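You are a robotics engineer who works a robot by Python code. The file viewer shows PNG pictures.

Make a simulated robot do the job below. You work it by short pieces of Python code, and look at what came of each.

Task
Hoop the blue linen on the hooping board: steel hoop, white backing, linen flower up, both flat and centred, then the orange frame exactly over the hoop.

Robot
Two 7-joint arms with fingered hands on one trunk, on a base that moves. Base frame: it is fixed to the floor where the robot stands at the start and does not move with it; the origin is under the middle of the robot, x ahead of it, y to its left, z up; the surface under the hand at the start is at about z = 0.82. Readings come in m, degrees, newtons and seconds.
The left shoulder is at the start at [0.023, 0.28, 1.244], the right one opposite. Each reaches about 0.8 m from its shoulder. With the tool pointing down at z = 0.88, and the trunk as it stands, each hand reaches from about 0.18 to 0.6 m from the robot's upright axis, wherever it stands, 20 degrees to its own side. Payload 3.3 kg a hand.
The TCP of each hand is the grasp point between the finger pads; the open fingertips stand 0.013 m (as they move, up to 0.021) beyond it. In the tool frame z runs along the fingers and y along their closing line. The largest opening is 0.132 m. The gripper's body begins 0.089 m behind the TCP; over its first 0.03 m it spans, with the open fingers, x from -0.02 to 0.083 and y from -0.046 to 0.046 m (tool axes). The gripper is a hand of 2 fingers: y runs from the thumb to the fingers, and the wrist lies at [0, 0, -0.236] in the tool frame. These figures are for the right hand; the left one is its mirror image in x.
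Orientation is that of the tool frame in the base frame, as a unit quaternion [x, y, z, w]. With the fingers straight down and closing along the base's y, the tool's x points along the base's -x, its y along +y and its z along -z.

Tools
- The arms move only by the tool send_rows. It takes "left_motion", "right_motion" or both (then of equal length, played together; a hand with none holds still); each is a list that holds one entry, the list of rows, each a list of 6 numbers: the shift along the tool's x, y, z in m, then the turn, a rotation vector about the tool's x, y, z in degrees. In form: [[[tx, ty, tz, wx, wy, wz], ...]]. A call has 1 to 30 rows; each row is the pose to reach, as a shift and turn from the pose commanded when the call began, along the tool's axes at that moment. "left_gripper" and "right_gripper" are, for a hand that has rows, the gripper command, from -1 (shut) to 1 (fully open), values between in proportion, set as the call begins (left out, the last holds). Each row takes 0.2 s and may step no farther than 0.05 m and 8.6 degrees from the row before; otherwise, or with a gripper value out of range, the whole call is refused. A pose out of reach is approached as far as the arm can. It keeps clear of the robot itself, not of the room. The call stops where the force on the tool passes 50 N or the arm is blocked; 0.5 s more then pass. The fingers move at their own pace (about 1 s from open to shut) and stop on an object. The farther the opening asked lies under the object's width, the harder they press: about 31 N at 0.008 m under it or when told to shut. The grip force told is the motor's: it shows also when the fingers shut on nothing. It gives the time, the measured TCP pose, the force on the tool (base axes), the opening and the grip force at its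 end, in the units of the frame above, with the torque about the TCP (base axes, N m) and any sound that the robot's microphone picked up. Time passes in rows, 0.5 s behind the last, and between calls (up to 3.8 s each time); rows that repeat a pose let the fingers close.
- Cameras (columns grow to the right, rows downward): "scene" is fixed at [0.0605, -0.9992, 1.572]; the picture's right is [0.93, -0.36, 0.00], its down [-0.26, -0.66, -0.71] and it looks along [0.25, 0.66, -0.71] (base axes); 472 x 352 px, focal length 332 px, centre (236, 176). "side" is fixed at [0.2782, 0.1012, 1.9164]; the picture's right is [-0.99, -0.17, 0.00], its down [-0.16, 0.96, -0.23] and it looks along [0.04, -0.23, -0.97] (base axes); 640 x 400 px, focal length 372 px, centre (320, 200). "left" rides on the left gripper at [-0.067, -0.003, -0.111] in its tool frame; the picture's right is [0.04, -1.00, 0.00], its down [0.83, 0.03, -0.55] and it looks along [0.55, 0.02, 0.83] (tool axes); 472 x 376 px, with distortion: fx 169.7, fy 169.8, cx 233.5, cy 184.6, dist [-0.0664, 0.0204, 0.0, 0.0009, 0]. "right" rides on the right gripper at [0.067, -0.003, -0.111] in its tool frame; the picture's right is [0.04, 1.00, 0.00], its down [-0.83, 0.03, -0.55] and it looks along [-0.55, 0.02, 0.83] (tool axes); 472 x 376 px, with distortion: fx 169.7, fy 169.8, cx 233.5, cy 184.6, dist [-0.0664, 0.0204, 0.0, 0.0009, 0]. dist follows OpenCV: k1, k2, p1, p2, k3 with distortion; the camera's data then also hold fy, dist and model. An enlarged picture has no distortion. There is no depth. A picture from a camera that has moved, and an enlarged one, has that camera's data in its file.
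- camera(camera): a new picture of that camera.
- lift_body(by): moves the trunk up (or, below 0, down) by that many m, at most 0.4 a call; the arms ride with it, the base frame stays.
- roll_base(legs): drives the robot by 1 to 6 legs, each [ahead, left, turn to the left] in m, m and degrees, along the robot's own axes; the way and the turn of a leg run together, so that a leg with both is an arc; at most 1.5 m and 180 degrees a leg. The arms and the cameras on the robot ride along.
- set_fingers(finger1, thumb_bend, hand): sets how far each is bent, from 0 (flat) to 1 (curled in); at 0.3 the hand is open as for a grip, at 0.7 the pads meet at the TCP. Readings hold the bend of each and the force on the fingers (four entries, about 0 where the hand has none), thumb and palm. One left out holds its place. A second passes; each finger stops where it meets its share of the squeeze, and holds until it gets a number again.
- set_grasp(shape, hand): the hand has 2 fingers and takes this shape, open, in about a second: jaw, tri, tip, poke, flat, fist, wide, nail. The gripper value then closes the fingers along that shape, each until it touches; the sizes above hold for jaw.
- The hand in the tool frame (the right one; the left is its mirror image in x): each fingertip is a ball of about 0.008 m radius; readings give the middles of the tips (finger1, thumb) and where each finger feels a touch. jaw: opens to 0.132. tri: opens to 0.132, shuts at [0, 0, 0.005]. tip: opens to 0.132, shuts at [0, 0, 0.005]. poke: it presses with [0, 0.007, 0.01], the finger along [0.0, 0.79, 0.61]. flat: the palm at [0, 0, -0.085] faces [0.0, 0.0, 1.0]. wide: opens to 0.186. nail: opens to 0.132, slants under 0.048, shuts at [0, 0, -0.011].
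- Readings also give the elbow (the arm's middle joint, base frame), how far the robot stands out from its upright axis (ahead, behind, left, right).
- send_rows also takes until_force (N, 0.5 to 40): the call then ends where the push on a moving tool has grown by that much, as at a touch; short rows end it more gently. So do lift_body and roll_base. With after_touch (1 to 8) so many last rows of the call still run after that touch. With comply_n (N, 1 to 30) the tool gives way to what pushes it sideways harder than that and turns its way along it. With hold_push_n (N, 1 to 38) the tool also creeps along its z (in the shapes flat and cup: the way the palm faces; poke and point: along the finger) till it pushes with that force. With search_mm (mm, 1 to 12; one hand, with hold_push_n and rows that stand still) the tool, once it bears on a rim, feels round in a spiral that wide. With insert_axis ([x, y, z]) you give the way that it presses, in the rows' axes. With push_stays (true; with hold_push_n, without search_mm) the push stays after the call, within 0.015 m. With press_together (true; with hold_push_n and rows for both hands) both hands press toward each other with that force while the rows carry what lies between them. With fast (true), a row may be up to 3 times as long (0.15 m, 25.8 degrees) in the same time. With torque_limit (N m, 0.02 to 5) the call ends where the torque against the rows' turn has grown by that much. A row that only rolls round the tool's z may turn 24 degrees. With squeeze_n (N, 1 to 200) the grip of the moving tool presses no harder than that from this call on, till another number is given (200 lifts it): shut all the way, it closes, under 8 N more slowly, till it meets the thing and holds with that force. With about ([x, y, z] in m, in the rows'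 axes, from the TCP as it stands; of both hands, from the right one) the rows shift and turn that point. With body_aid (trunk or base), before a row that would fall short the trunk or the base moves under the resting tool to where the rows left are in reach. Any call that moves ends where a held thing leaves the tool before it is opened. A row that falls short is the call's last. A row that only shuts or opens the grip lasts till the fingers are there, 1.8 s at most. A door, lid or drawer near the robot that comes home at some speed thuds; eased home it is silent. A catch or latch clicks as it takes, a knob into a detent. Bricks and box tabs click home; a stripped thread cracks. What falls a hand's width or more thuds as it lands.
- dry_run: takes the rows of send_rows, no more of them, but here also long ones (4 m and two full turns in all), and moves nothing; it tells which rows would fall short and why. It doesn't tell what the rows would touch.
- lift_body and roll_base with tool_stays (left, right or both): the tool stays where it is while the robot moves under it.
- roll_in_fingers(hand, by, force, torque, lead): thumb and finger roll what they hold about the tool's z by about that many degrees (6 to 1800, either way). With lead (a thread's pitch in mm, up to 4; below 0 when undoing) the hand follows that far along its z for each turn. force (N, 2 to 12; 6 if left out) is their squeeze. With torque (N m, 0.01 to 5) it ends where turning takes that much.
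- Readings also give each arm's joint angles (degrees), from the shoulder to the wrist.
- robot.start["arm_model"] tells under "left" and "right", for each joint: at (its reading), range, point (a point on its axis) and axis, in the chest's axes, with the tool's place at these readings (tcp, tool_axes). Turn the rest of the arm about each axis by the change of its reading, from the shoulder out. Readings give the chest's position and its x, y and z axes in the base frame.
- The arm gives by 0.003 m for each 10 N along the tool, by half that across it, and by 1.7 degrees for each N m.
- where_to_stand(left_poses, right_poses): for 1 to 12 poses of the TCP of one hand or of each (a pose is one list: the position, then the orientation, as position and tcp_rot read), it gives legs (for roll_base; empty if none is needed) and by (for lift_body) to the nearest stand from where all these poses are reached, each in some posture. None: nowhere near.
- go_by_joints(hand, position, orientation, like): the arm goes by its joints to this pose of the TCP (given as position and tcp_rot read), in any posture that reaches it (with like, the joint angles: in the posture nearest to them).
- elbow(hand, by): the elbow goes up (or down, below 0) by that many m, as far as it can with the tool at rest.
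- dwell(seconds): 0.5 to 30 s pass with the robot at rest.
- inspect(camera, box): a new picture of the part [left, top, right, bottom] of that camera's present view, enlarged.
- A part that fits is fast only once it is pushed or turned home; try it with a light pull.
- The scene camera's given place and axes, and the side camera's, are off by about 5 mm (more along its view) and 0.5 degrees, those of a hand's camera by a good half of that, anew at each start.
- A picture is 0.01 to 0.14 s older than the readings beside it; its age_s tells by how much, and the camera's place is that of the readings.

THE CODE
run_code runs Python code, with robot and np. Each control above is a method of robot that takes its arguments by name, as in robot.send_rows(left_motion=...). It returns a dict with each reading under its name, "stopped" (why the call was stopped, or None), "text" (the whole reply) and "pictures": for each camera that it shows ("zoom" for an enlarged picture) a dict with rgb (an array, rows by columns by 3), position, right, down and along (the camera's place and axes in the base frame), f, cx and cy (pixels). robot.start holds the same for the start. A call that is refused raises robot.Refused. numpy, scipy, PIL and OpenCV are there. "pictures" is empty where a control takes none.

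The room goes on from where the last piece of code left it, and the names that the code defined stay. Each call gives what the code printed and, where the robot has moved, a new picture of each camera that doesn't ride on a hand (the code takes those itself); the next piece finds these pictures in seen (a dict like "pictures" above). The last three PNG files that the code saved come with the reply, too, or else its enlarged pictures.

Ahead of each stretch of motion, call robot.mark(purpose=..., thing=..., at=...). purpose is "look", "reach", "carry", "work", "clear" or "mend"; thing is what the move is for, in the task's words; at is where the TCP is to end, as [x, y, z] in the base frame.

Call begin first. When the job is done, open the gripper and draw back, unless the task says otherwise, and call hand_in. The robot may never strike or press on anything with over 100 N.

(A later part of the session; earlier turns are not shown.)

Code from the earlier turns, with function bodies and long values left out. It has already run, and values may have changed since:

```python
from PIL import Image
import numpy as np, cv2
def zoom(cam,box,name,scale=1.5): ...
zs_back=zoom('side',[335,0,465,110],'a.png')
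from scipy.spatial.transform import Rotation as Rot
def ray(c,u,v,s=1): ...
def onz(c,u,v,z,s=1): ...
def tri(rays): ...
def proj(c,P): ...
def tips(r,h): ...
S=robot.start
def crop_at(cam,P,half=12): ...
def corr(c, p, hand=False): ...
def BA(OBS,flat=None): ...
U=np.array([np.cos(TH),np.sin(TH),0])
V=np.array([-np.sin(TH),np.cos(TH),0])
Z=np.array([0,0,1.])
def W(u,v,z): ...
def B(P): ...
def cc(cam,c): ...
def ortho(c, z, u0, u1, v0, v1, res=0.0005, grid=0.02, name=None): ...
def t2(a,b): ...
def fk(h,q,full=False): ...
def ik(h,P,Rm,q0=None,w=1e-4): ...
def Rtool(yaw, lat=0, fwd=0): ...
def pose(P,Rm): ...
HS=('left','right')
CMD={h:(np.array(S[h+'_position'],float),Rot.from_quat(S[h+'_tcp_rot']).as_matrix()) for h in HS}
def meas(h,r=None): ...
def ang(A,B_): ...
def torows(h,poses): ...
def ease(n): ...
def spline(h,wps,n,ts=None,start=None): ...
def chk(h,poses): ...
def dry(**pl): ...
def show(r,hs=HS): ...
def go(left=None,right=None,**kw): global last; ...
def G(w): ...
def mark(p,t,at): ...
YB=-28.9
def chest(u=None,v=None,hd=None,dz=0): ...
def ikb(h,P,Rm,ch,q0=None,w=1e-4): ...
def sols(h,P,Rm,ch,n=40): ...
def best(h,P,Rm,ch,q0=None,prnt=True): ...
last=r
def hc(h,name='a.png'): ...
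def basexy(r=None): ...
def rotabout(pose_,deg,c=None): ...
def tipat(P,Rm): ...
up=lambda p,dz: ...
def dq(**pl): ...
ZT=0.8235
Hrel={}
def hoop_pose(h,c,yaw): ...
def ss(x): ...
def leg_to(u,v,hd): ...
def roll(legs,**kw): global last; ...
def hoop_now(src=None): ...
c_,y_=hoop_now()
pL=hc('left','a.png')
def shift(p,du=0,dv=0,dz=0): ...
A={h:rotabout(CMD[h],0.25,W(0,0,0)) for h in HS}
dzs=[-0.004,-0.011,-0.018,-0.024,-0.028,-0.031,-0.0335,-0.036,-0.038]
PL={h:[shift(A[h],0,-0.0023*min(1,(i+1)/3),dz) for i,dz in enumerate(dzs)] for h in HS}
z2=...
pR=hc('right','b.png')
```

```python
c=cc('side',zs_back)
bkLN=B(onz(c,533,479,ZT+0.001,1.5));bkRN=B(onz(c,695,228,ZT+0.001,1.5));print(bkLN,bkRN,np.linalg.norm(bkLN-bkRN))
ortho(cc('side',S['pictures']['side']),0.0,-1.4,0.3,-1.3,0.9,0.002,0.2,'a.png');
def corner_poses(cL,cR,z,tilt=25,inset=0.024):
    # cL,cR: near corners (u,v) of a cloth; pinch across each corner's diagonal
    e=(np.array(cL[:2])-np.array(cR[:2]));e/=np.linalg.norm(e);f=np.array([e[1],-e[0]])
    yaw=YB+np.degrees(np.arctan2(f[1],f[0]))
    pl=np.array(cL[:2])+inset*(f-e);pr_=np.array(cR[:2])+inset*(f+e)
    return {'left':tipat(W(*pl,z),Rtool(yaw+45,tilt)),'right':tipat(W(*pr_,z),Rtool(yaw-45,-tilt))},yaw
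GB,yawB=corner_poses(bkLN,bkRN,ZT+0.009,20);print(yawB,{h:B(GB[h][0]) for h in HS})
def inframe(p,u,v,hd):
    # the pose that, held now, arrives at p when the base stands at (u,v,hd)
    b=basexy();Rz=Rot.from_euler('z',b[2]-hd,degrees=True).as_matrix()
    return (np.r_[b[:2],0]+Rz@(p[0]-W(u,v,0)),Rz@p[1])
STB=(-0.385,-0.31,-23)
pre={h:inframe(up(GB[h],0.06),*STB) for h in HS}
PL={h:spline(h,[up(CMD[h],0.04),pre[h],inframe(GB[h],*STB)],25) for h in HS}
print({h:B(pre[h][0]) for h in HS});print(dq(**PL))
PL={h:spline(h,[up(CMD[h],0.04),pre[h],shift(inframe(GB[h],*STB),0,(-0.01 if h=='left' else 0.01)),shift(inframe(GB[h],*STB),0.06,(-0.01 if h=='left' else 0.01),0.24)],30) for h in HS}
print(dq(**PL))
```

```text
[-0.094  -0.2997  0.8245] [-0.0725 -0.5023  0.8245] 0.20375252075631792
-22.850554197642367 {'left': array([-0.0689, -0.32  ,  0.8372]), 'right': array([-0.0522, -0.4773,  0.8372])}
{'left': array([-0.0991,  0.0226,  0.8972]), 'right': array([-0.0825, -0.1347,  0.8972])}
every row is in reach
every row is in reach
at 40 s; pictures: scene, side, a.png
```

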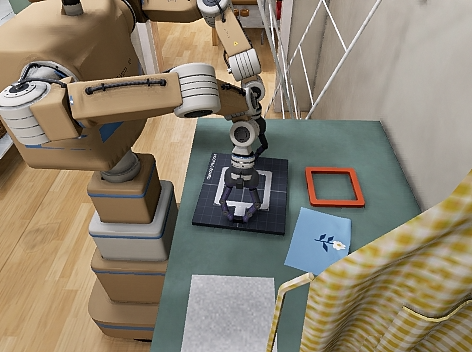

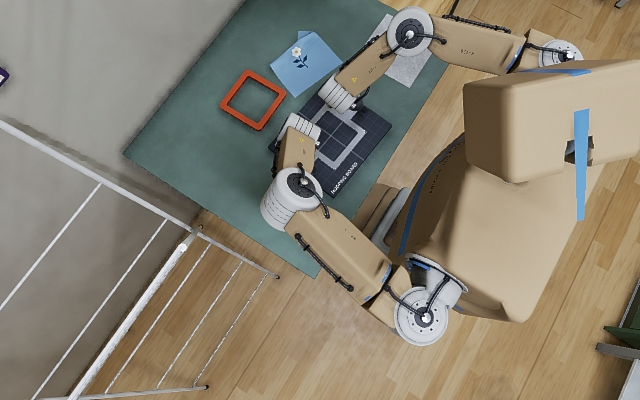

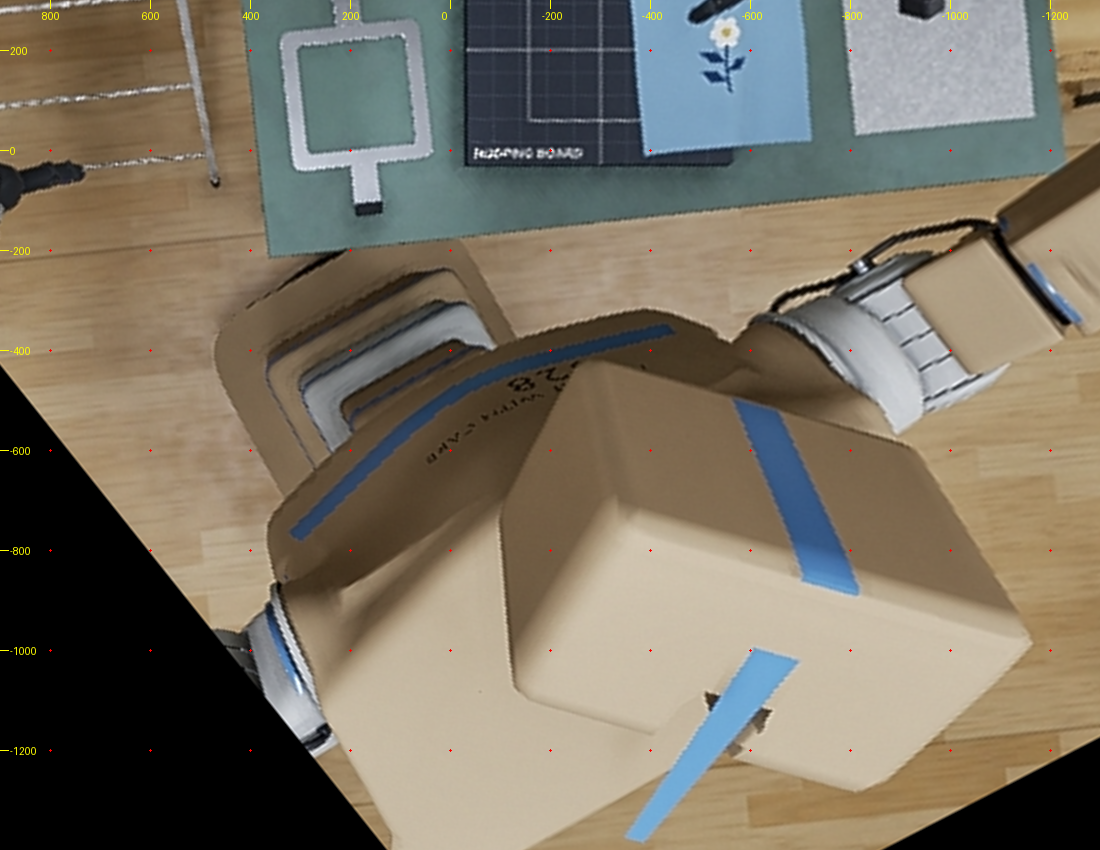

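```python
mark('clear','steel hoop',up(CMD['right'],0.035)[0])
PL={h:[CMD[h],CMD[h],up(CMD[h],0.002),up(CMD[h],0.010),up(CMD[h],0.022),up(CMD[h],0.035)] for h in HS}
r=go(**PL,left_gripper=G(0.046),right_gripper=G(0.046))
mark('reach','white backing',GB['right'][0])
PL={h:spline(h,[pre[h]],12) for h in HS}
d=dry(**PL)
if 'every row' in d['text']:
    r=go(**PL,left_gripper=G(0.026),right_gripper=G(0.026))
    r=roll([leg_to(*STB)])
pL=hc('left','a.png');pR=hc('right','b.png')
```

```text
t 42.5 stopped: None
  left uvz [0.0003 0.1314 0.8921] err [-0.6  0.5  0.6] 0.3deg F [0.7, 0.4, 0.3] T [-0.02, 0.0, -0.03] w 0.047 gf 0.0 ff [0.0, 0.0, 0.0, 0.1, 0.0, 0.0]
     tips [[-0.0306, 0.1311, 0.888], [0.0327, 0.1305, 0.887]] tool [[0.0, 0.0309, 0.0042], [0.0004, -0.0324, 0.0051]] q [102.2, -3.5, -123.5, 75.2, -54.1, 20.2, -13.4] elbow [-0.1308  0.2982  1.2852]
  right uvz [ 0.0008 -0.1295  0.8923] err [-0.7 -0.1  0.9] 0.2deg F [0.4, -0.1, -0.7] T [-0.02, 0.03, 0.0] w 0.0466 gf 0.0 ff [0.0, 0.0, 0.0, 0.1, 0.0, 0.1]
     tips [[-0.0309, -0.1319, 0.8873], [0.0328, -0.1316, 0.8874]] tool [[-0.0001, 0.0317, 0.0056], [-0.0003, -0.032, 0.0053]] q [101.3, -8.9, -131.0, 74.9, -78.2, 19.3, -6.3] elbow [-0.0911 -0.1552  1.2721]
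   ["left joints allow a turn about the tool's z of: [170.0, -200.0]", "right joints allow a turn about the tool's z of: [180.0, -170.0]"]
{'left': array([0.016, 5.883]), 'right': array([0.009, 6.629])}
every row is in reach
left fingertips at the last pose, as now bent (base frame): [[0.22, -0.304, 0.893], [0.278, -0.281, 0.893]]
right fingertips at the last pose, as now bent (base frame): [[0.176, -0.408, 0.892], [0.2, -0.467, 0.892]]
t 46.1 stopped: None
  left uvz [-0.0998  0.0223  0.897 ] err [-0.7  0.1 -0.2] 0.3deg F [-0.2, -0.6, -0.2] T [0.03, 0.02, 0.0] w 0.0262 gf 0.1 ff [0.1, 0.1, 0.0, 0.1, 0.0, 0.0]
     tips [[-0.1114, 0.0044, 0.8918], [-0.0852, 0.0377, 0.8921]] tool [[0.0004, 0.0212, 0.0057], [-0.0001, -0.0211, 0.0052]] q [94.2, -8.3, -106.3, 105.6, -65.2, -19.9, 66.9] elbow [-0.1274  0.2711  1.2511]
  right uvz [-0.083  -0.1356  0.8959] err [-0.9 -0.5 -1.3] 0.6deg F [0.1, 0.2, -0.3] T [-0.02, -0.02, 0.0] w 0.0266 gf 0.0 ff [0.0, 0.0, 0.0, 0.0, 0.0, 0.0]
     tips [[-0.098, -0.1208, 0.891], [-0.0646, -0.1479, 0.8917]] tool [[-0.0004, 0.021, 0.0053], [-0.0002, -0.022, 0.0046]] q [99.6, 42.8, -119.5, 136.5, -52.8, -25.9, 38.7] elbow [-0.1161 -0.4003  1.2623]
   ["left joints allow a turn about the tool's z of: [130.0, -110.0]", "right joints allow a turn about the tool's z of: [130.0, -210.0]"]
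base [ -0.0237  -0.1293 -23.    ] -> [ -0.1608  -0.4438 -23.2   ] [-0.3833 -0.309 ]
t 49.1 stopped: None
  left uvz [-0.0701 -0.3196  0.8977] err [-2.2  1.9  0.5] 0.3deg F [0.5, -0.2, -0.1] T [0.03, 0.0, -0.01] w 0.0262 gf 0.1 ff [0.1, 0.1, 0.0, 0.0, 0.1, 0.1]
     tips [[-0.0816, -0.3375, 0.8925], [-0.0555, -0.3042, 0.8928]] tool [[0.0004, 0.0212, 0.0057], [-0.0001, -0.0211, 0.0052]] q [94.2, -8.3, -106.3, 105.6, -65.2, -19.9, 66.9] elbow [-0.0992 -0.0686  1.2522]
  right uvz [-0.0534 -0.4762  0.8959] err [-1.4  2.2 -1.3] 0.8deg F [-0.6, -0.9, -0.3] T [-0.01, 0.02, 0.01] w 0.0266 gf 0.1 ff [0.0, 0.0, 0.1, 0.1, 0.1, 0.1]
     tips [[-0.0685, -0.4614, 0.891], [-0.035, -0.4885, 0.8917]] tool [[-0.0004, 0.021, 0.0053], [-0.0002, -0.022, 0.0046]] q [99.6, 42.7, -119.4, 136.6, -52.9, -26.0, 39.0] elbow [-0.0873 -0.7432  1.2634]
at 49 s; pictures: scene, side, a.png, b.png
```

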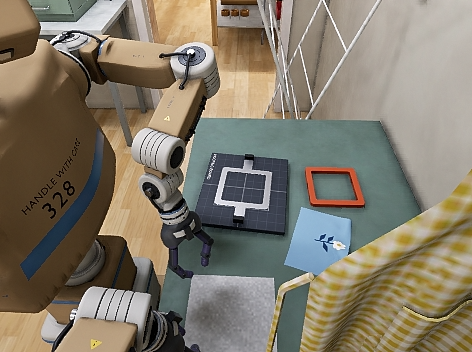

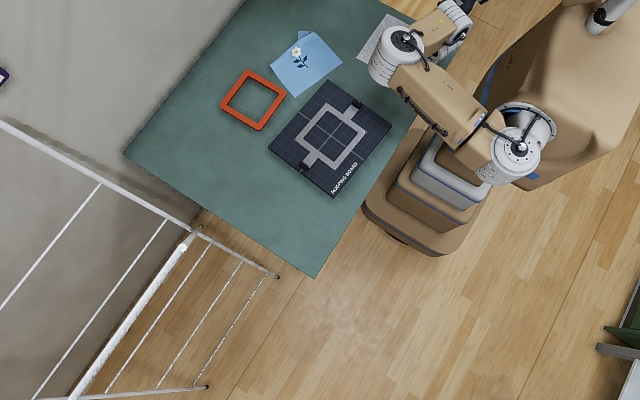

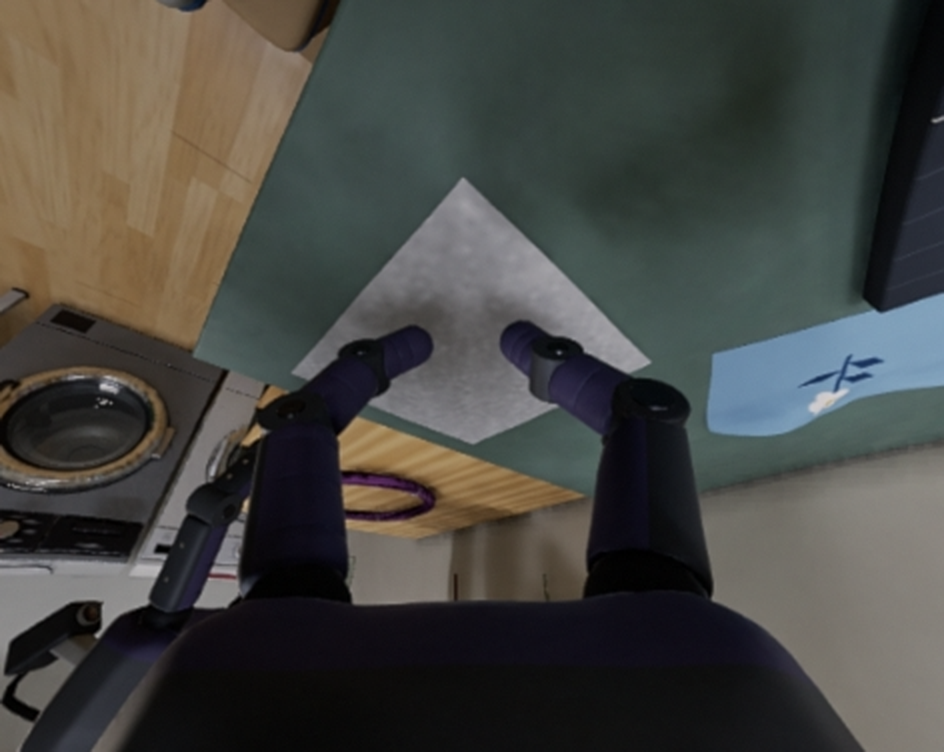

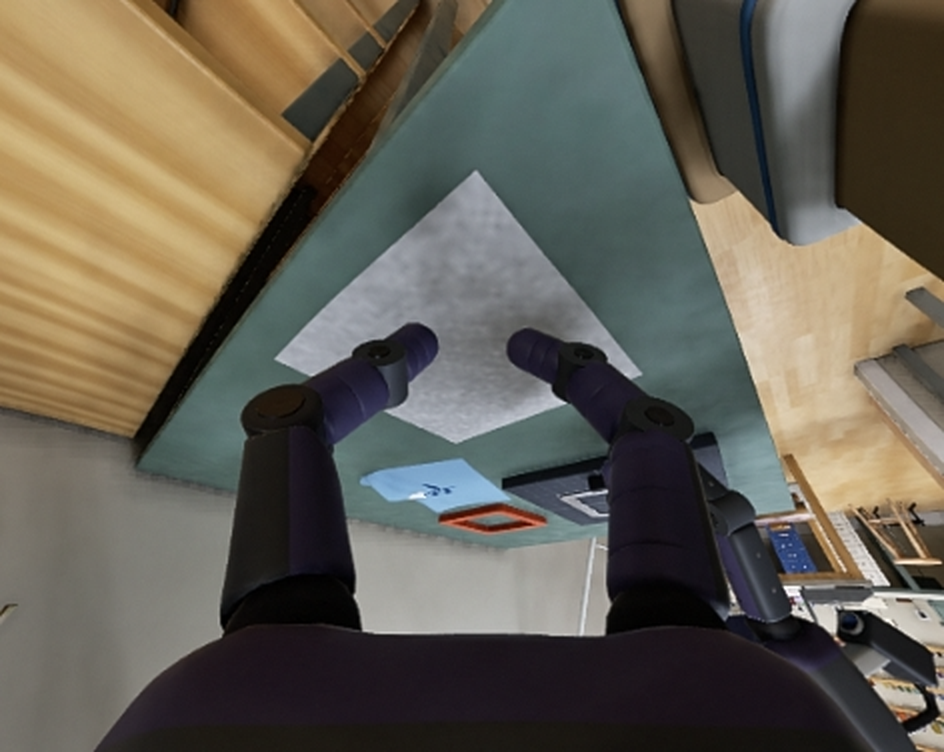

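```python
def insp(cam,box): return robot.inspect(camera=cam,box=box)['pictures']['zoom']
zs_h2=insp('side',[270,88,390,182]); ortho(cc('side',zs_h2),0.842,-0.13,0.13,-0.16,0.16,0.00033,0.02,'a.png')
zc_h2=insp('scene',[195,145,295,235])
zs_l2=insp('side',[255,22,355,104]); ortho(cc('side',zs_l2),0.8245,0.1,0.38,-0.3,0.0,0.0004,0.02,'b.png')
zs_f2=insp('side',[205,62,305,138])
for h,p,qs in (('left',pL,[(463,177),(292,372),(652,363),(473,443)]),('right',pR,[(476,170),(642,375),(275,359),(457,442)])):
    print(h,[B(onz(cc(h,p),*q,ZT+0.001,2)) for q in qs])
Image.fromarray(zc_h2['rgb']).resize((944,704),Image.LANCZOS).save('c.png')
```

```text
left [array([-0.0951, -0.2986,  0.8245]), array([-0.0746, -0.4994,  0.8245]), array([ 0.106 , -0.279 ,  0.8245]), array([ 0.1261, -0.4795,  0.8245])]
right [array([-0.0743, -0.5025,  0.8245]), array([-0.0938, -0.3   ,  0.8245]), array([ 0.1281, -0.4821,  0.8245]), array([ 0.1047, -0.2829,  0.8245])]
at 49 s; pictures: a.png, b.png, c.png
```

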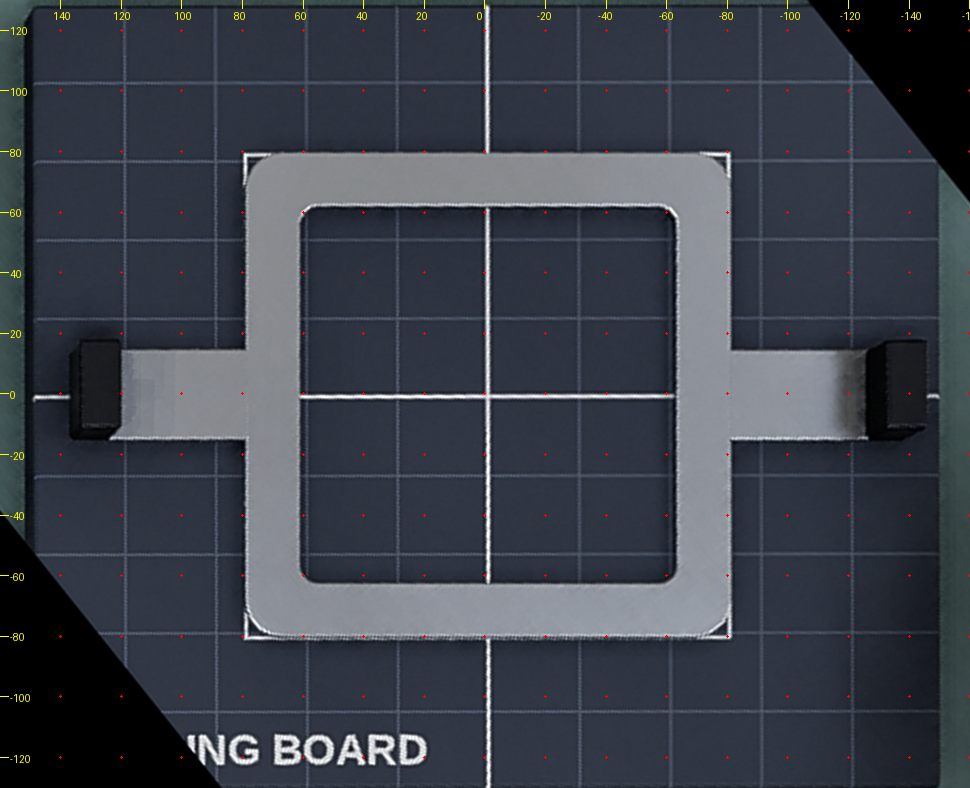

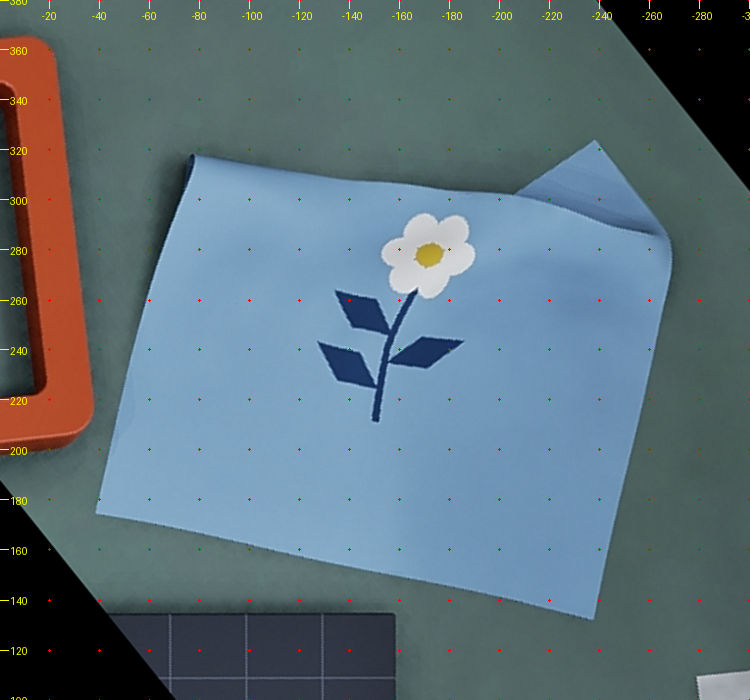

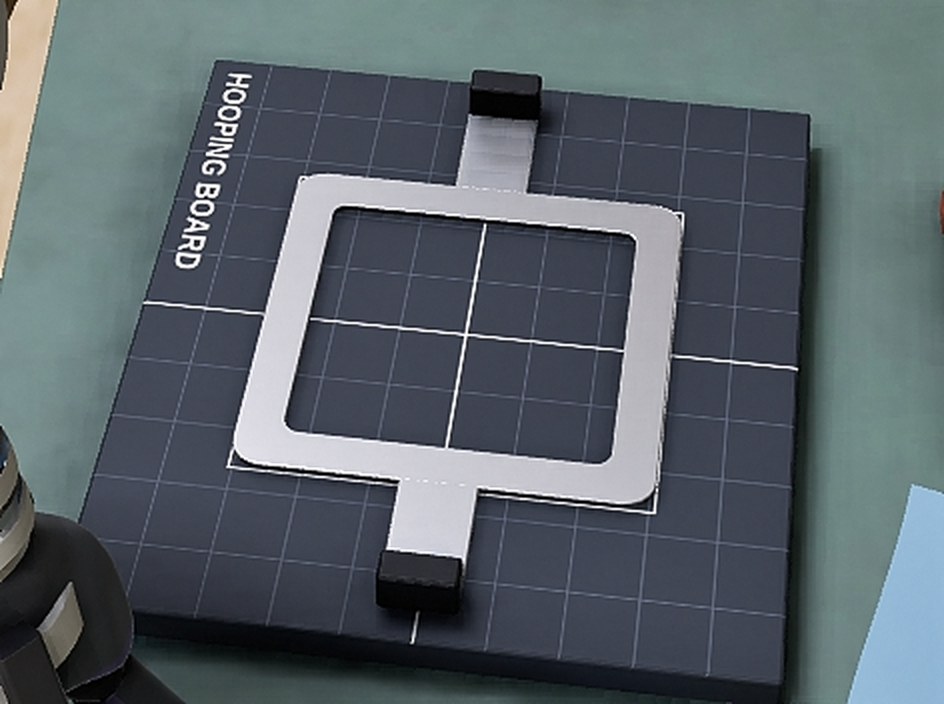

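```python
GB,yawB=corner_poses((-0.0945,-0.299),(-0.0738,-0.5024),0.8345,20)
PL={h:spline(h,[up(GB[h],0.012),GB[h]],7) for h in HS}
mark('reach','white backing',GB['right'][0])
r=go(**PL)
if r['stopped'] is None:
    r=go(left=[CMD['left']]*4,right=[CMD['right']]*4,hold_push_n=3)
zL=zoom('left',[160,110,310,230],'a.png',2)
zR=zoom('right',[160,110,310,230],'b.png',2)
```

```text
t 50.8 stopped: None
  left uvz [-0.0735 -0.3194  0.8401] err [-3.5  1.9  0.9] 0.4deg F [-0.5, 0.2, 0.1] T [0.0, -0.01, 0.0] w 0.0262 gf 0.0 ff [0.0, 0.0, 0.1, 0.0, 0.0, 0.1]
     tips [[-0.085, -0.3373, 0.8349], [-0.0589, -0.304, 0.8352]] tool [[0.0004, 0.0212, 0.0057], [-0.0001, -0.0211, 0.0052]] q [85.9, -9.0, -112.8, 99.9, -59.3, -26.2, 60.4] elbow [-0.105  -0.0733  1.209 ]
  right uvz [-0.0563 -0.4767  0.8378] err [-2.2  2.  -1.4] 0.9deg F [-0.1, 0.6, 0.5] T [0.01, -0.02, 0.02] w 0.0266 gf 0.0 ff [0.0, 0.0, 0.0, 0.1, 0.0, 0.0]
     tips [[-0.0714, -0.4619, 0.833], [-0.038, -0.4889, 0.8335]] tool [[-0.0004, 0.021, 0.0053], [-0.0002, -0.022, 0.0046]] q [87.5, 42.7, -121.0, 129.1, -45.1, -33.3, 27.1] elbow [-0.0899 -0.7424  1.2122]
   ["left joints allow a turn about the tool's z of: [90.0, -120.0]", "right joints allow a turn about the tool's z of: [140.0, -200.0]"]
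t 52.1 stopped: None
  left uvz [-0.0714 -0.3186  0.8371] err [0. 0. 0.] 0.0deg F [-0.1, -0.1, -0.7] T [0.0, -0.02, -0.01] w 0.0262 gf 0.1 ff [0.1, 0.0, 0.0, 0.1, 0.0, 0.0]
     tips [[-0.0829, -0.3365, 0.8319], [-0.0569, -0.3032, 0.8322]] tool [[0.0004, 0.0212, 0.0057], [-0.0001, -0.0211, 0.0052]] q [85.6, -9.1, -113.0, 99.2, -58.9, -26.2, 59.8] elbow [-0.1005 -0.0716  1.2059]
  right uvz [-0.0551 -0.476   0.8368] err [0. 0. 0.] 0.0deg F [-0.3, 0.1, 0.2] T [-0.02, -0.02, 0.01] w 0.0266 gf 0.1 ff [0.1, 0.1, 0.0, 0.0, 0.1, 0.1]
     tips [[-0.0702, -0.4612, 0.8319], [-0.0367, -0.4883, 0.8326]] tool [[-0.0004, 0.021, 0.0053], [-0.0002, -0.022, 0.0046]] q [87.0, 42.4, -121.0, 128.5, -44.6, -33.5, 26.6] elbow [-0.0887 -0.7421  1.2118]
   ["left joints allow a turn about the tool's z of: [90.0, -120.0]", "right joints allow a turn about the tool's z of: [150.0, -200.0]"]
at 52 s; pictures: scene, side, a.png, b.png
```

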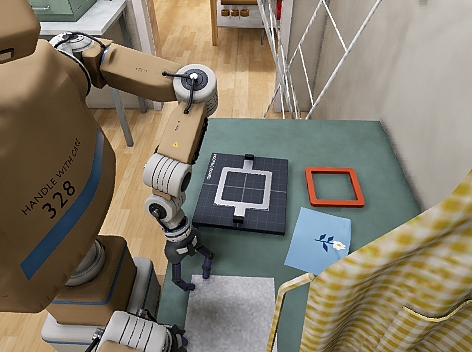

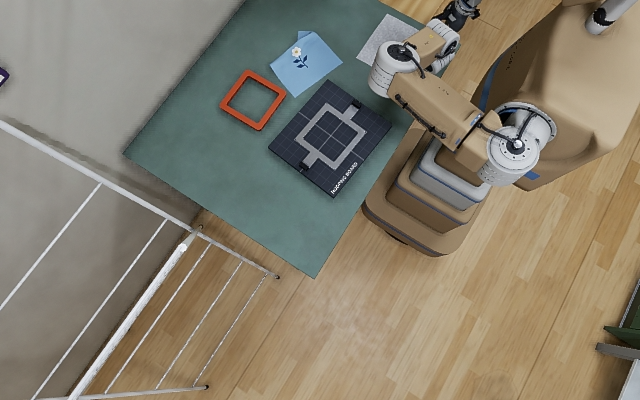

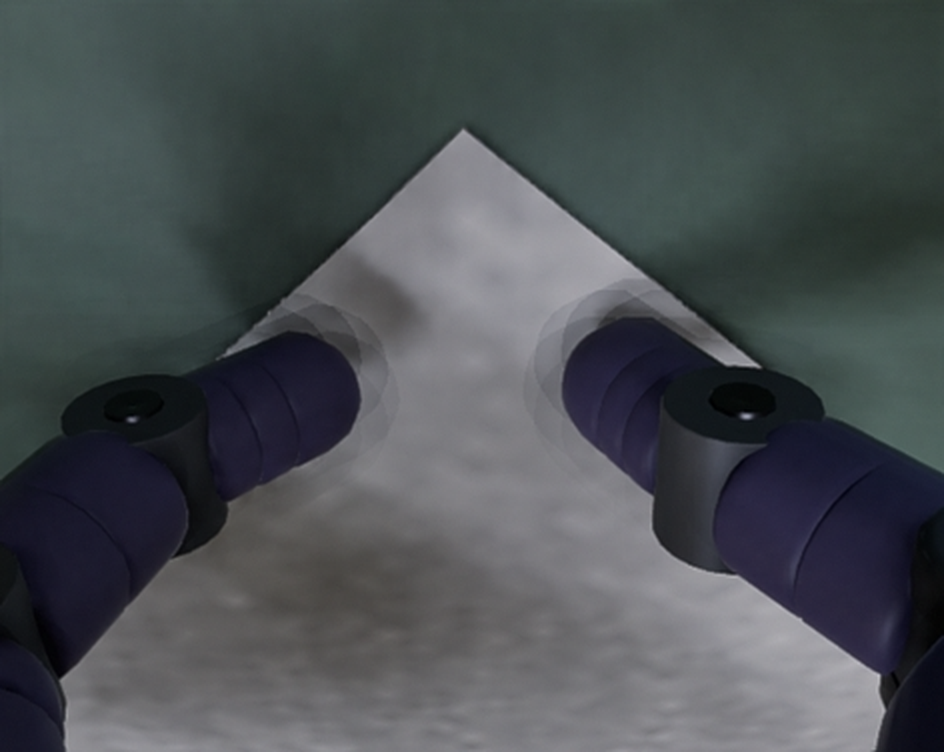

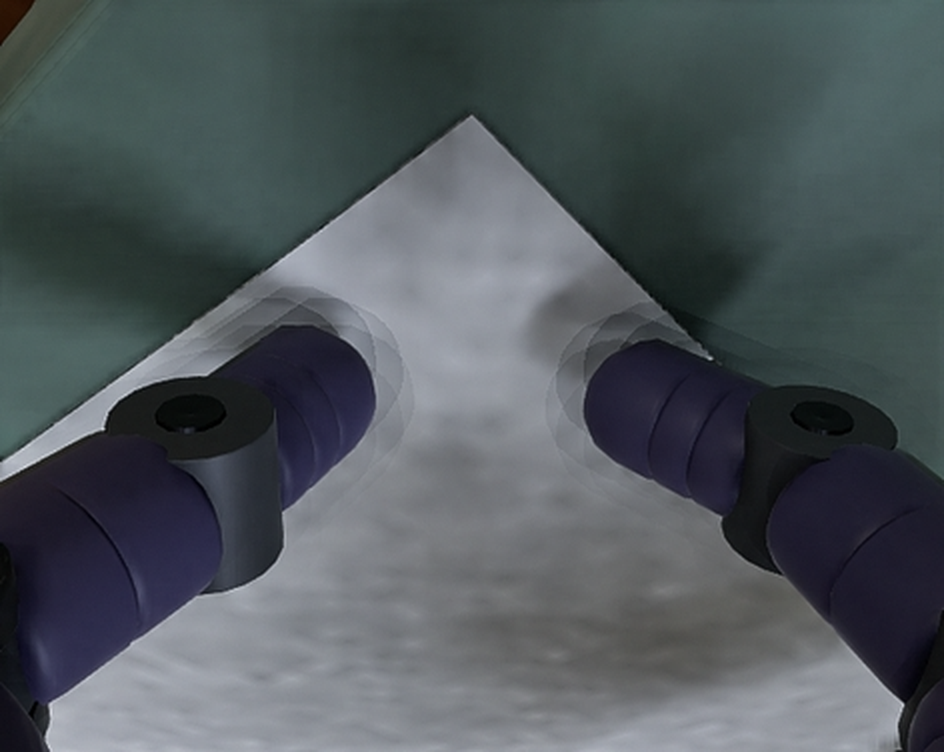

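```python
r=go(left=[CMD['left']]*6,right=[CMD['right']]*6,hold_push_n=4)
ok=all(r[h+'_contact_force'][2]>1.5 for h in HS)
print(ok)
if ok:
    e=CMD['left'][0]-CMD['right'][0];e[2]=0;e/=np.linalg.norm(e)
    fr=[0.15,0.5,0.85,1,1,1,1]
    mark('work','white backing',CMD['right'][0]+0.0095*e)
    r=go(left=[(CMD['left'][0]-0.0095*f*e,CMD['left'][1]) for f in fr],right=[(CMD['right'][0]+0.0095*f*e,CMD['right'][1]) for f in fr],left_gripper=-1,right_gripper=-1,hold_push_n=4,squeeze_n=15)
pL=hc('left','a.png');pR=hc('right','b.png')
z1=zoom('scene',[150,250,290,352],'c.png',2)
```

```text
t 53.6 stopped: None
  left uvz [-0.0713 -0.3204  0.8351] err [0. 0. 0.] 0.0deg F [-1.2, 2.1, 4.0] T [0.02, -0.03, 0.0] w 0.0273 gf 0.1 ff [1.7, 0.0, 0.0, 0.0, 2.4, 0.1]
     tips [[-0.0829, -0.3383, 0.8299], [-0.0565, -0.3034, 0.8311]] tool [[0.0004, 0.0212, 0.0057], [-0.0006, -0.0225, 0.004]] q [85.2, -9.4, -113.2, 98.5, -58.7, -26.3, 59.3] elbow [-0.1063 -0.0752  1.2033]
  right uvz [-0.0542 -0.4747  0.8346] err [0. 0. 0.] 0.0deg F [-0.5, -0.6, 4.5] T [0.03, 0.03, -0.01] w 0.0265 gf 0.1 ff [3.2, 0.0, 0.0, 0.0, 1.1, 0.0]
     tips [[-0.0686, -0.4612, 0.8297], [-0.0356, -0.4877, 0.83]] tool [[0.0002, 0.0197, 0.0052], [0.0003, -0.0226, 0.0048]] q [86.8, 42.5, -120.9, 128.0, -44.3, -33.2, 26.1] elbow [-0.0861 -0.7409  1.2105]
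   ["left joints allow a turn about the tool's z of: [80.0, -130.0]", "right joints allow a turn about the tool's z of: [150.0, -200.0]"]
True
t 55.5 stopped: None
  left uvz [-0.0702 -0.3283  0.8357] err [0. 0. 0.] 0.0deg F [0.9, 2.3, 8.5] T [0.02, -0.01, -0.03] w 0.0 gf 10.1 ff [9.3, 0.0, 0.0, 0.1, 0.0, 0.1]
     tips [[-0.0712, -0.3333, 0.829], [-0.0642, -0.3243, 0.8306]] tool [[0.0, 0.0044, 0.0071], [0.0003, -0.007, 0.0055]] q [85.2, -10.8, -112.6, 96.7, -59.1, -25.6, 59.3] elbow [-0.1071 -0.0829  1.204 ]
  right uvz [-0.0556 -0.467   0.8343] err [0. 0. 0.] 0.0deg F [0.1, -1.2, 4.1] T [-0.04, -0.01, -0.02] w 0.0 gf 15.8 ff [0.0, 0.0, 0.1, 0.0, 0.1, 0.1]
     tips [[-0.0586, -0.4623, 0.8293], [-0.0506, -0.4694, 0.8299]] tool [[0.0, 0.0052, 0.0053], [0.0004, -0.0055, 0.0046]] q [86.5, 40.2, -120.5, 127.9, -45.4, -34.0, 28.6] elbow [-0.0786 -0.7315  1.2114]
   ["left joints allow a turn about the tool's z of: [70.0, -130.0]", "right joints allow a turn about the tool's z of: [140.0, -200.0]"]
at 56 s; pictures: scene, side, a.png, b.png, c.png
```

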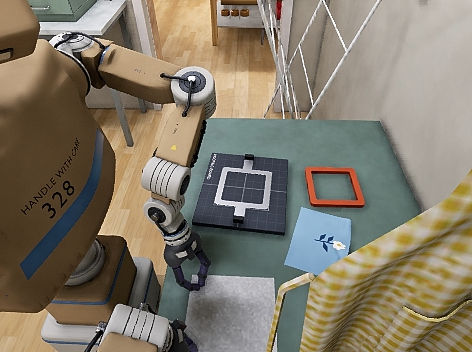

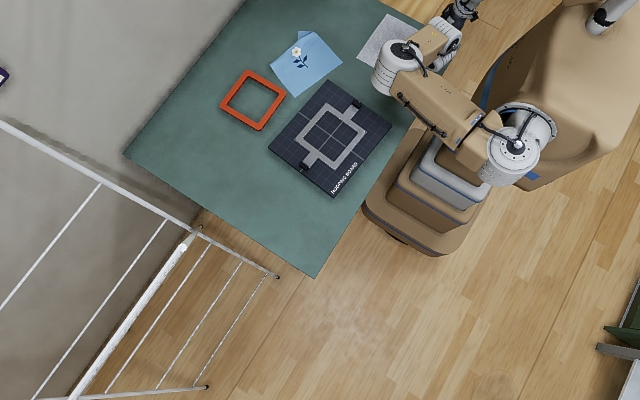

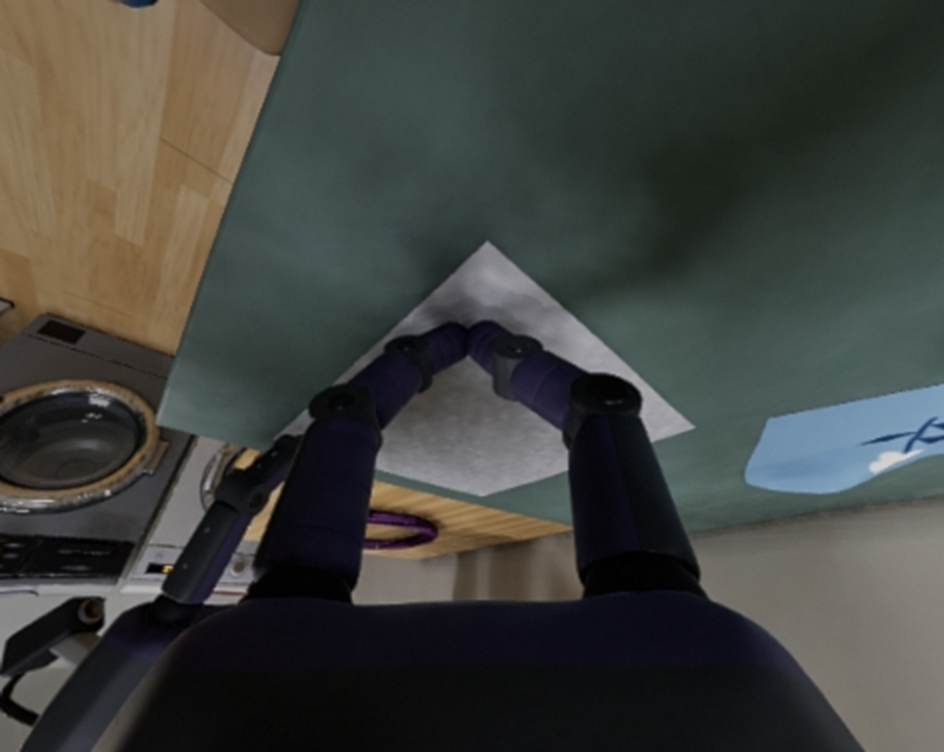

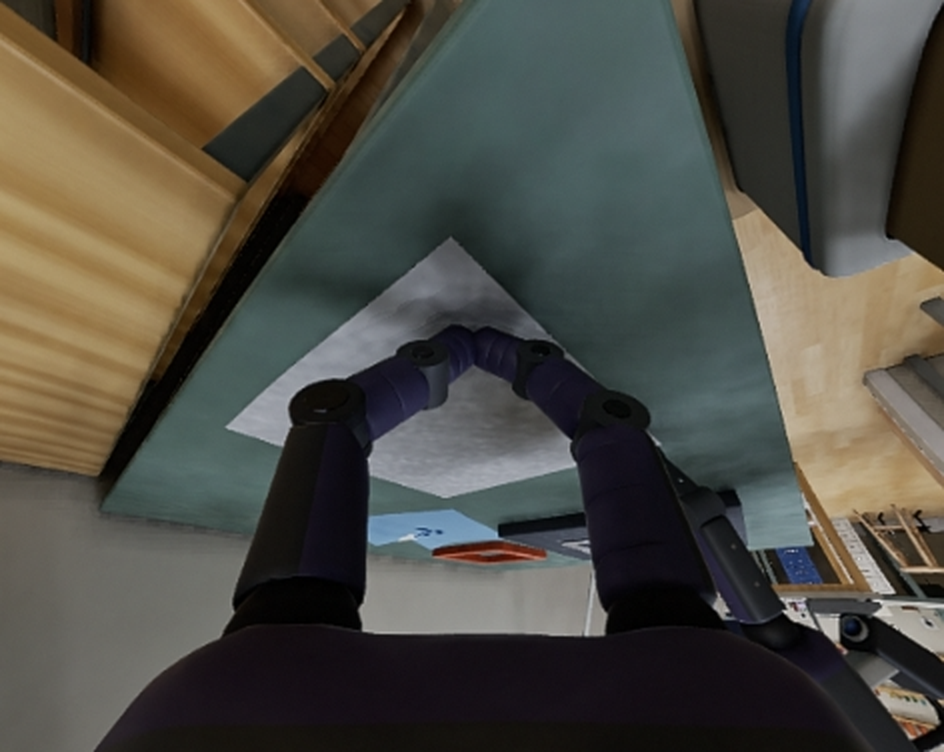

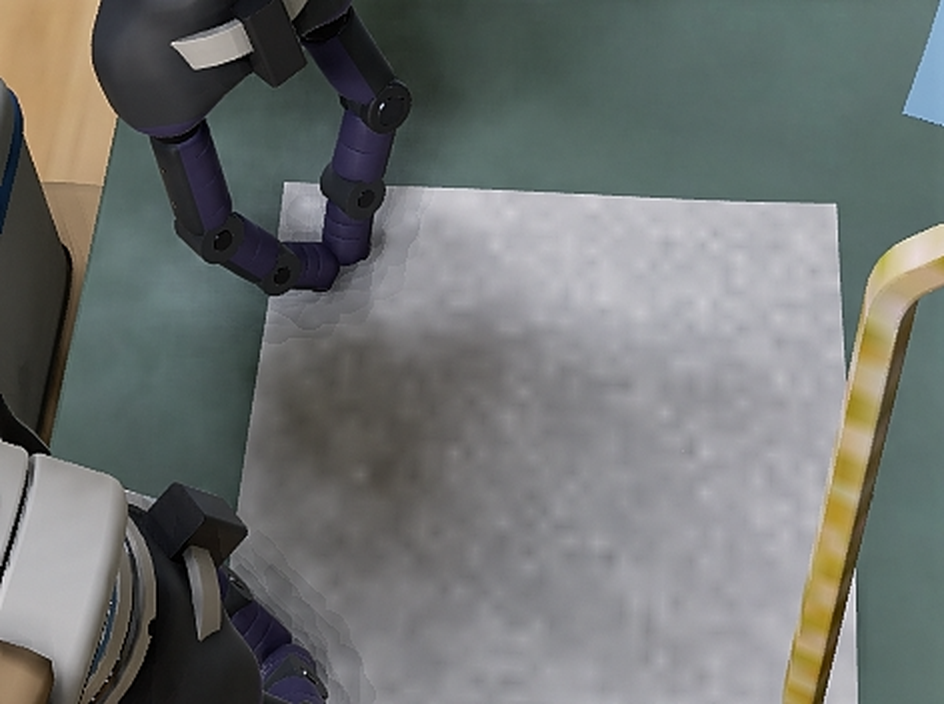

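```python
zL=zoom('left',[185,105,295,200],'a.png',2)
zR=zoom('right',[180,105,290,200],'b.png',2)
z1=zoom('scene',[170,262,240,314],'c.png',2)
for h,p,qs in (('left',pL,[(487,241),(695,427),(484,495)]),('right',pR,[(451,237),(226,428),(446,497)])):
    print(h,[B(onz(cc(h,p),*q,0.8225,2)) for q in qs])
print(last['text'])
```

```text
left [array([-0.0929, -0.2992,  0.8225]), array([ 0.1114, -0.2796,  0.8225]), array([ 0.1338, -0.4825,  0.8225])]
right [array([-0.073 , -0.5021,  0.8225]), array([ 0.1347, -0.4816,  0.8225]), array([ 0.1093, -0.2803,  0.8225])]
clock: 55.5
left_position: [0.1039, -0.612, 0.8357]
left_tcp_rot: [0.816, -0.551, 0.143, 0.097]
left_contact_force: [0.9, 2.3, 8.5]
left_mean force: [0.62, 1.1, 6.1]
left_ft_torque: [0.02, -0.01, -0.03]
left_gripper_width: 0.0
left_finger_force: 10.1
left_shape: jaw
left_bend: [0.71, 0.7]
left_finger forces: [9.3, 0.0, 0.0, 0.1, 0.0, 0.1]
left_fingertips: [[0.0, 0.0044, 0.0071], [0.0003, -0.007, 0.0055]]
left_touch: [[-0.0036, 0.0017, 0.0118], -]
left_joint angles: [85.2, -10.8, -112.6, 96.7, -59.1, -25.6, 59.3]
left_elbow: [0.1903, -0.3793, 1.204]
right_position: [0.0497, -0.7404, 0.8343]
right_tcp_rot: [-0.194, 0.965, 0.033, 0.174]
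right_contact_force: [0.1, -1.2, 4.1]
right_mean force: [0.35, -0.82, 3.6]
right_ft_torque: [-0.04, -0.01, -0.02]
right_gripper_width: 0.0
right_finger_force: 15.8
right_shape: jaw
right_bend: [0.71, 0.7]
right_finger forces: [0.0, 0.0, 0.1, 0.0, 0.1, 0.1]
right_fingertips: [[0.0, 0.0052, 0.0053], [0.0004, -0.0055, 0.0046]]
right_joint angles: [86.5, 40.2, -120.5, 127.9, -45.4, -34.0, 28.6]
right_elbow: [-0.0983, -0.9609, 1.2114]
left joints allow a turn about the tool's z of: [70.0, -130.0]
right joints allow a turn about the tool's z of: [140.0, -200.0]
trunk travel left (down, up): [-0.523, 0.238]
robot x, y, heading: [-0.1608, -0.4437, -23.2]
stands out: [0.364, 0.299, 0.339, 0.522]
chest position: [-0.1583, -0.4486, 1.2411]
chest axes: [[0.9201, -0.3913, -0.0178], [0.3914, 0.9202, 0.0012], [0.0159, -0.0081, 0.9998]]
at 56 s; pictures: a.png, b.png, c.png
```

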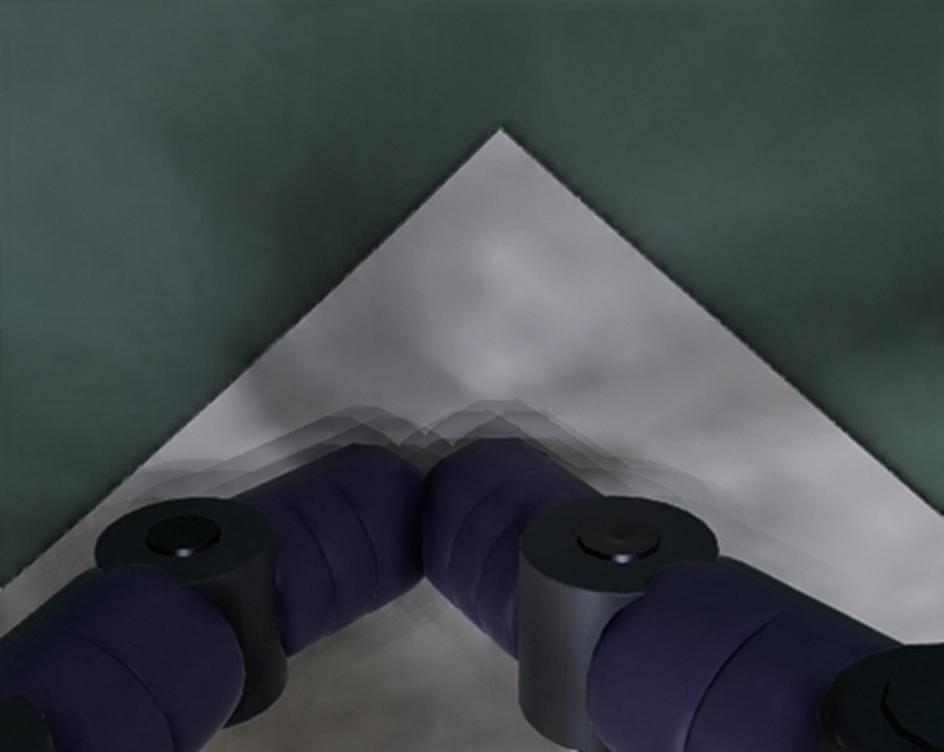

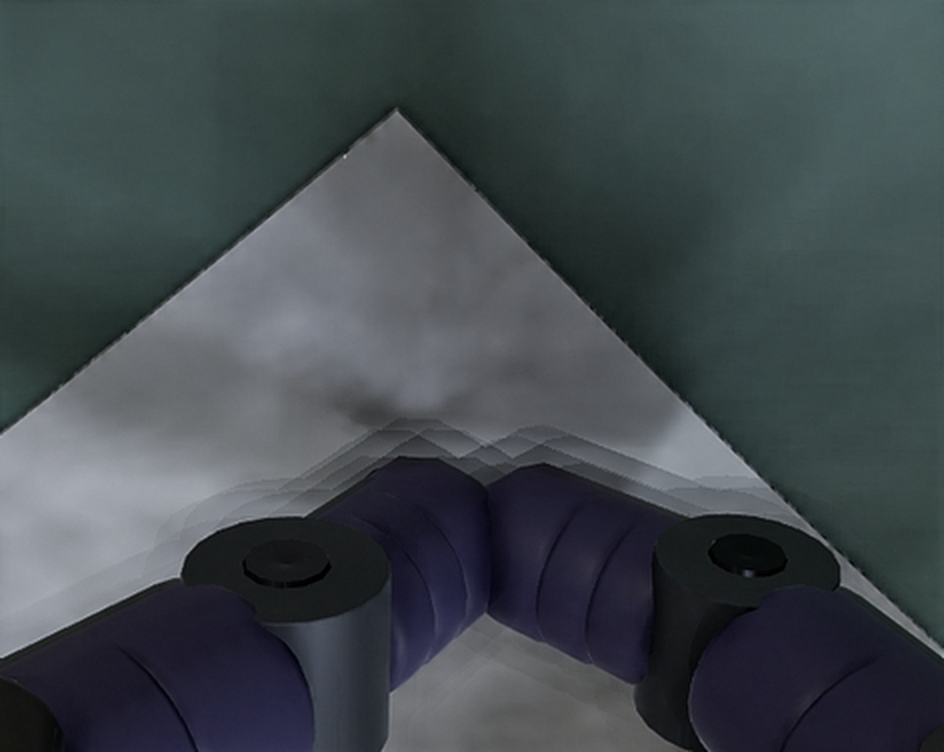

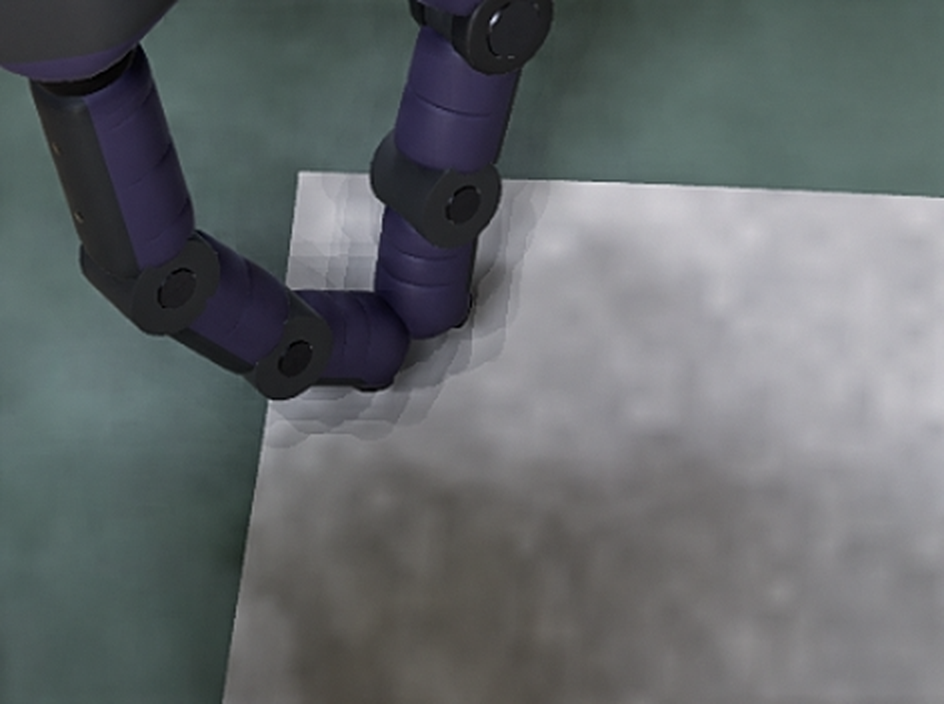

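```python
mark('carry','white backing',up(CMD['right'],0.012)[0])
r=go(**{h:[up(CMD[h],dz) for dz in (0.004,0.009,0.013)] for h in HS})
zL=zoom('left',[160,90,320,220],'a.png',2)
zR=zoom('right',[160,90,320,220],'b.png',2)
z1=zoom('scene',[150,250,290,352],'c.png',2)
```

```text
t 56.6 stopped: None
  left uvz [-0.0706 -0.33    0.8471] err [-1.1 -1.3 -1.6] 0.3deg F [0.0, -0.5, 0.9] T [-0.02, 0.0, 0.0] w 0.0 gf 15.1 ff [0.1, 0.1, 0.1, 0.0, 0.1, 0.0]
     tips [[-0.0737, -0.3372, 0.8399], [-0.0654, -0.3268, 0.8415]] tool [[-0.0005, 0.0075, 0.0075], [0.0, -0.0057, 0.0059]] q [86.5, -10.7, -111.2, 98.1, -60.7, -24.8, 60.7] elbow [-0.1068 -0.0811  1.2117]
  right uvz [-0.0566 -0.4656  0.8481] err [-0.2  1.7  0.8] 0.2deg F [0.7, -0.1, 0.4] T [0.01, -0.05, 0.0] w 0.0 gf 15.1 ff [0.0, 0.1, 0.0, 0.1, 0.1, 0.0]
     tips [[-0.0595, -0.4609, 0.8431], [-0.0516, -0.468, 0.8437]] tool [[0.0, 0.0052, 0.0053], [0.0004, -0.0055, 0.0046]] q [88.7, 40.1, -119.7, 129.8, -47.8, -32.9, 31.6] elbow [-0.0792 -0.7326  1.2204]
   ["left joints allow a turn about the tool's z of: [80.0, -120.0]", "right joints allow a turn about the tool's z of: [140.0, -200.0]"]
at 58 s; pictures: scene, side, a.png, b.png, c.png
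```

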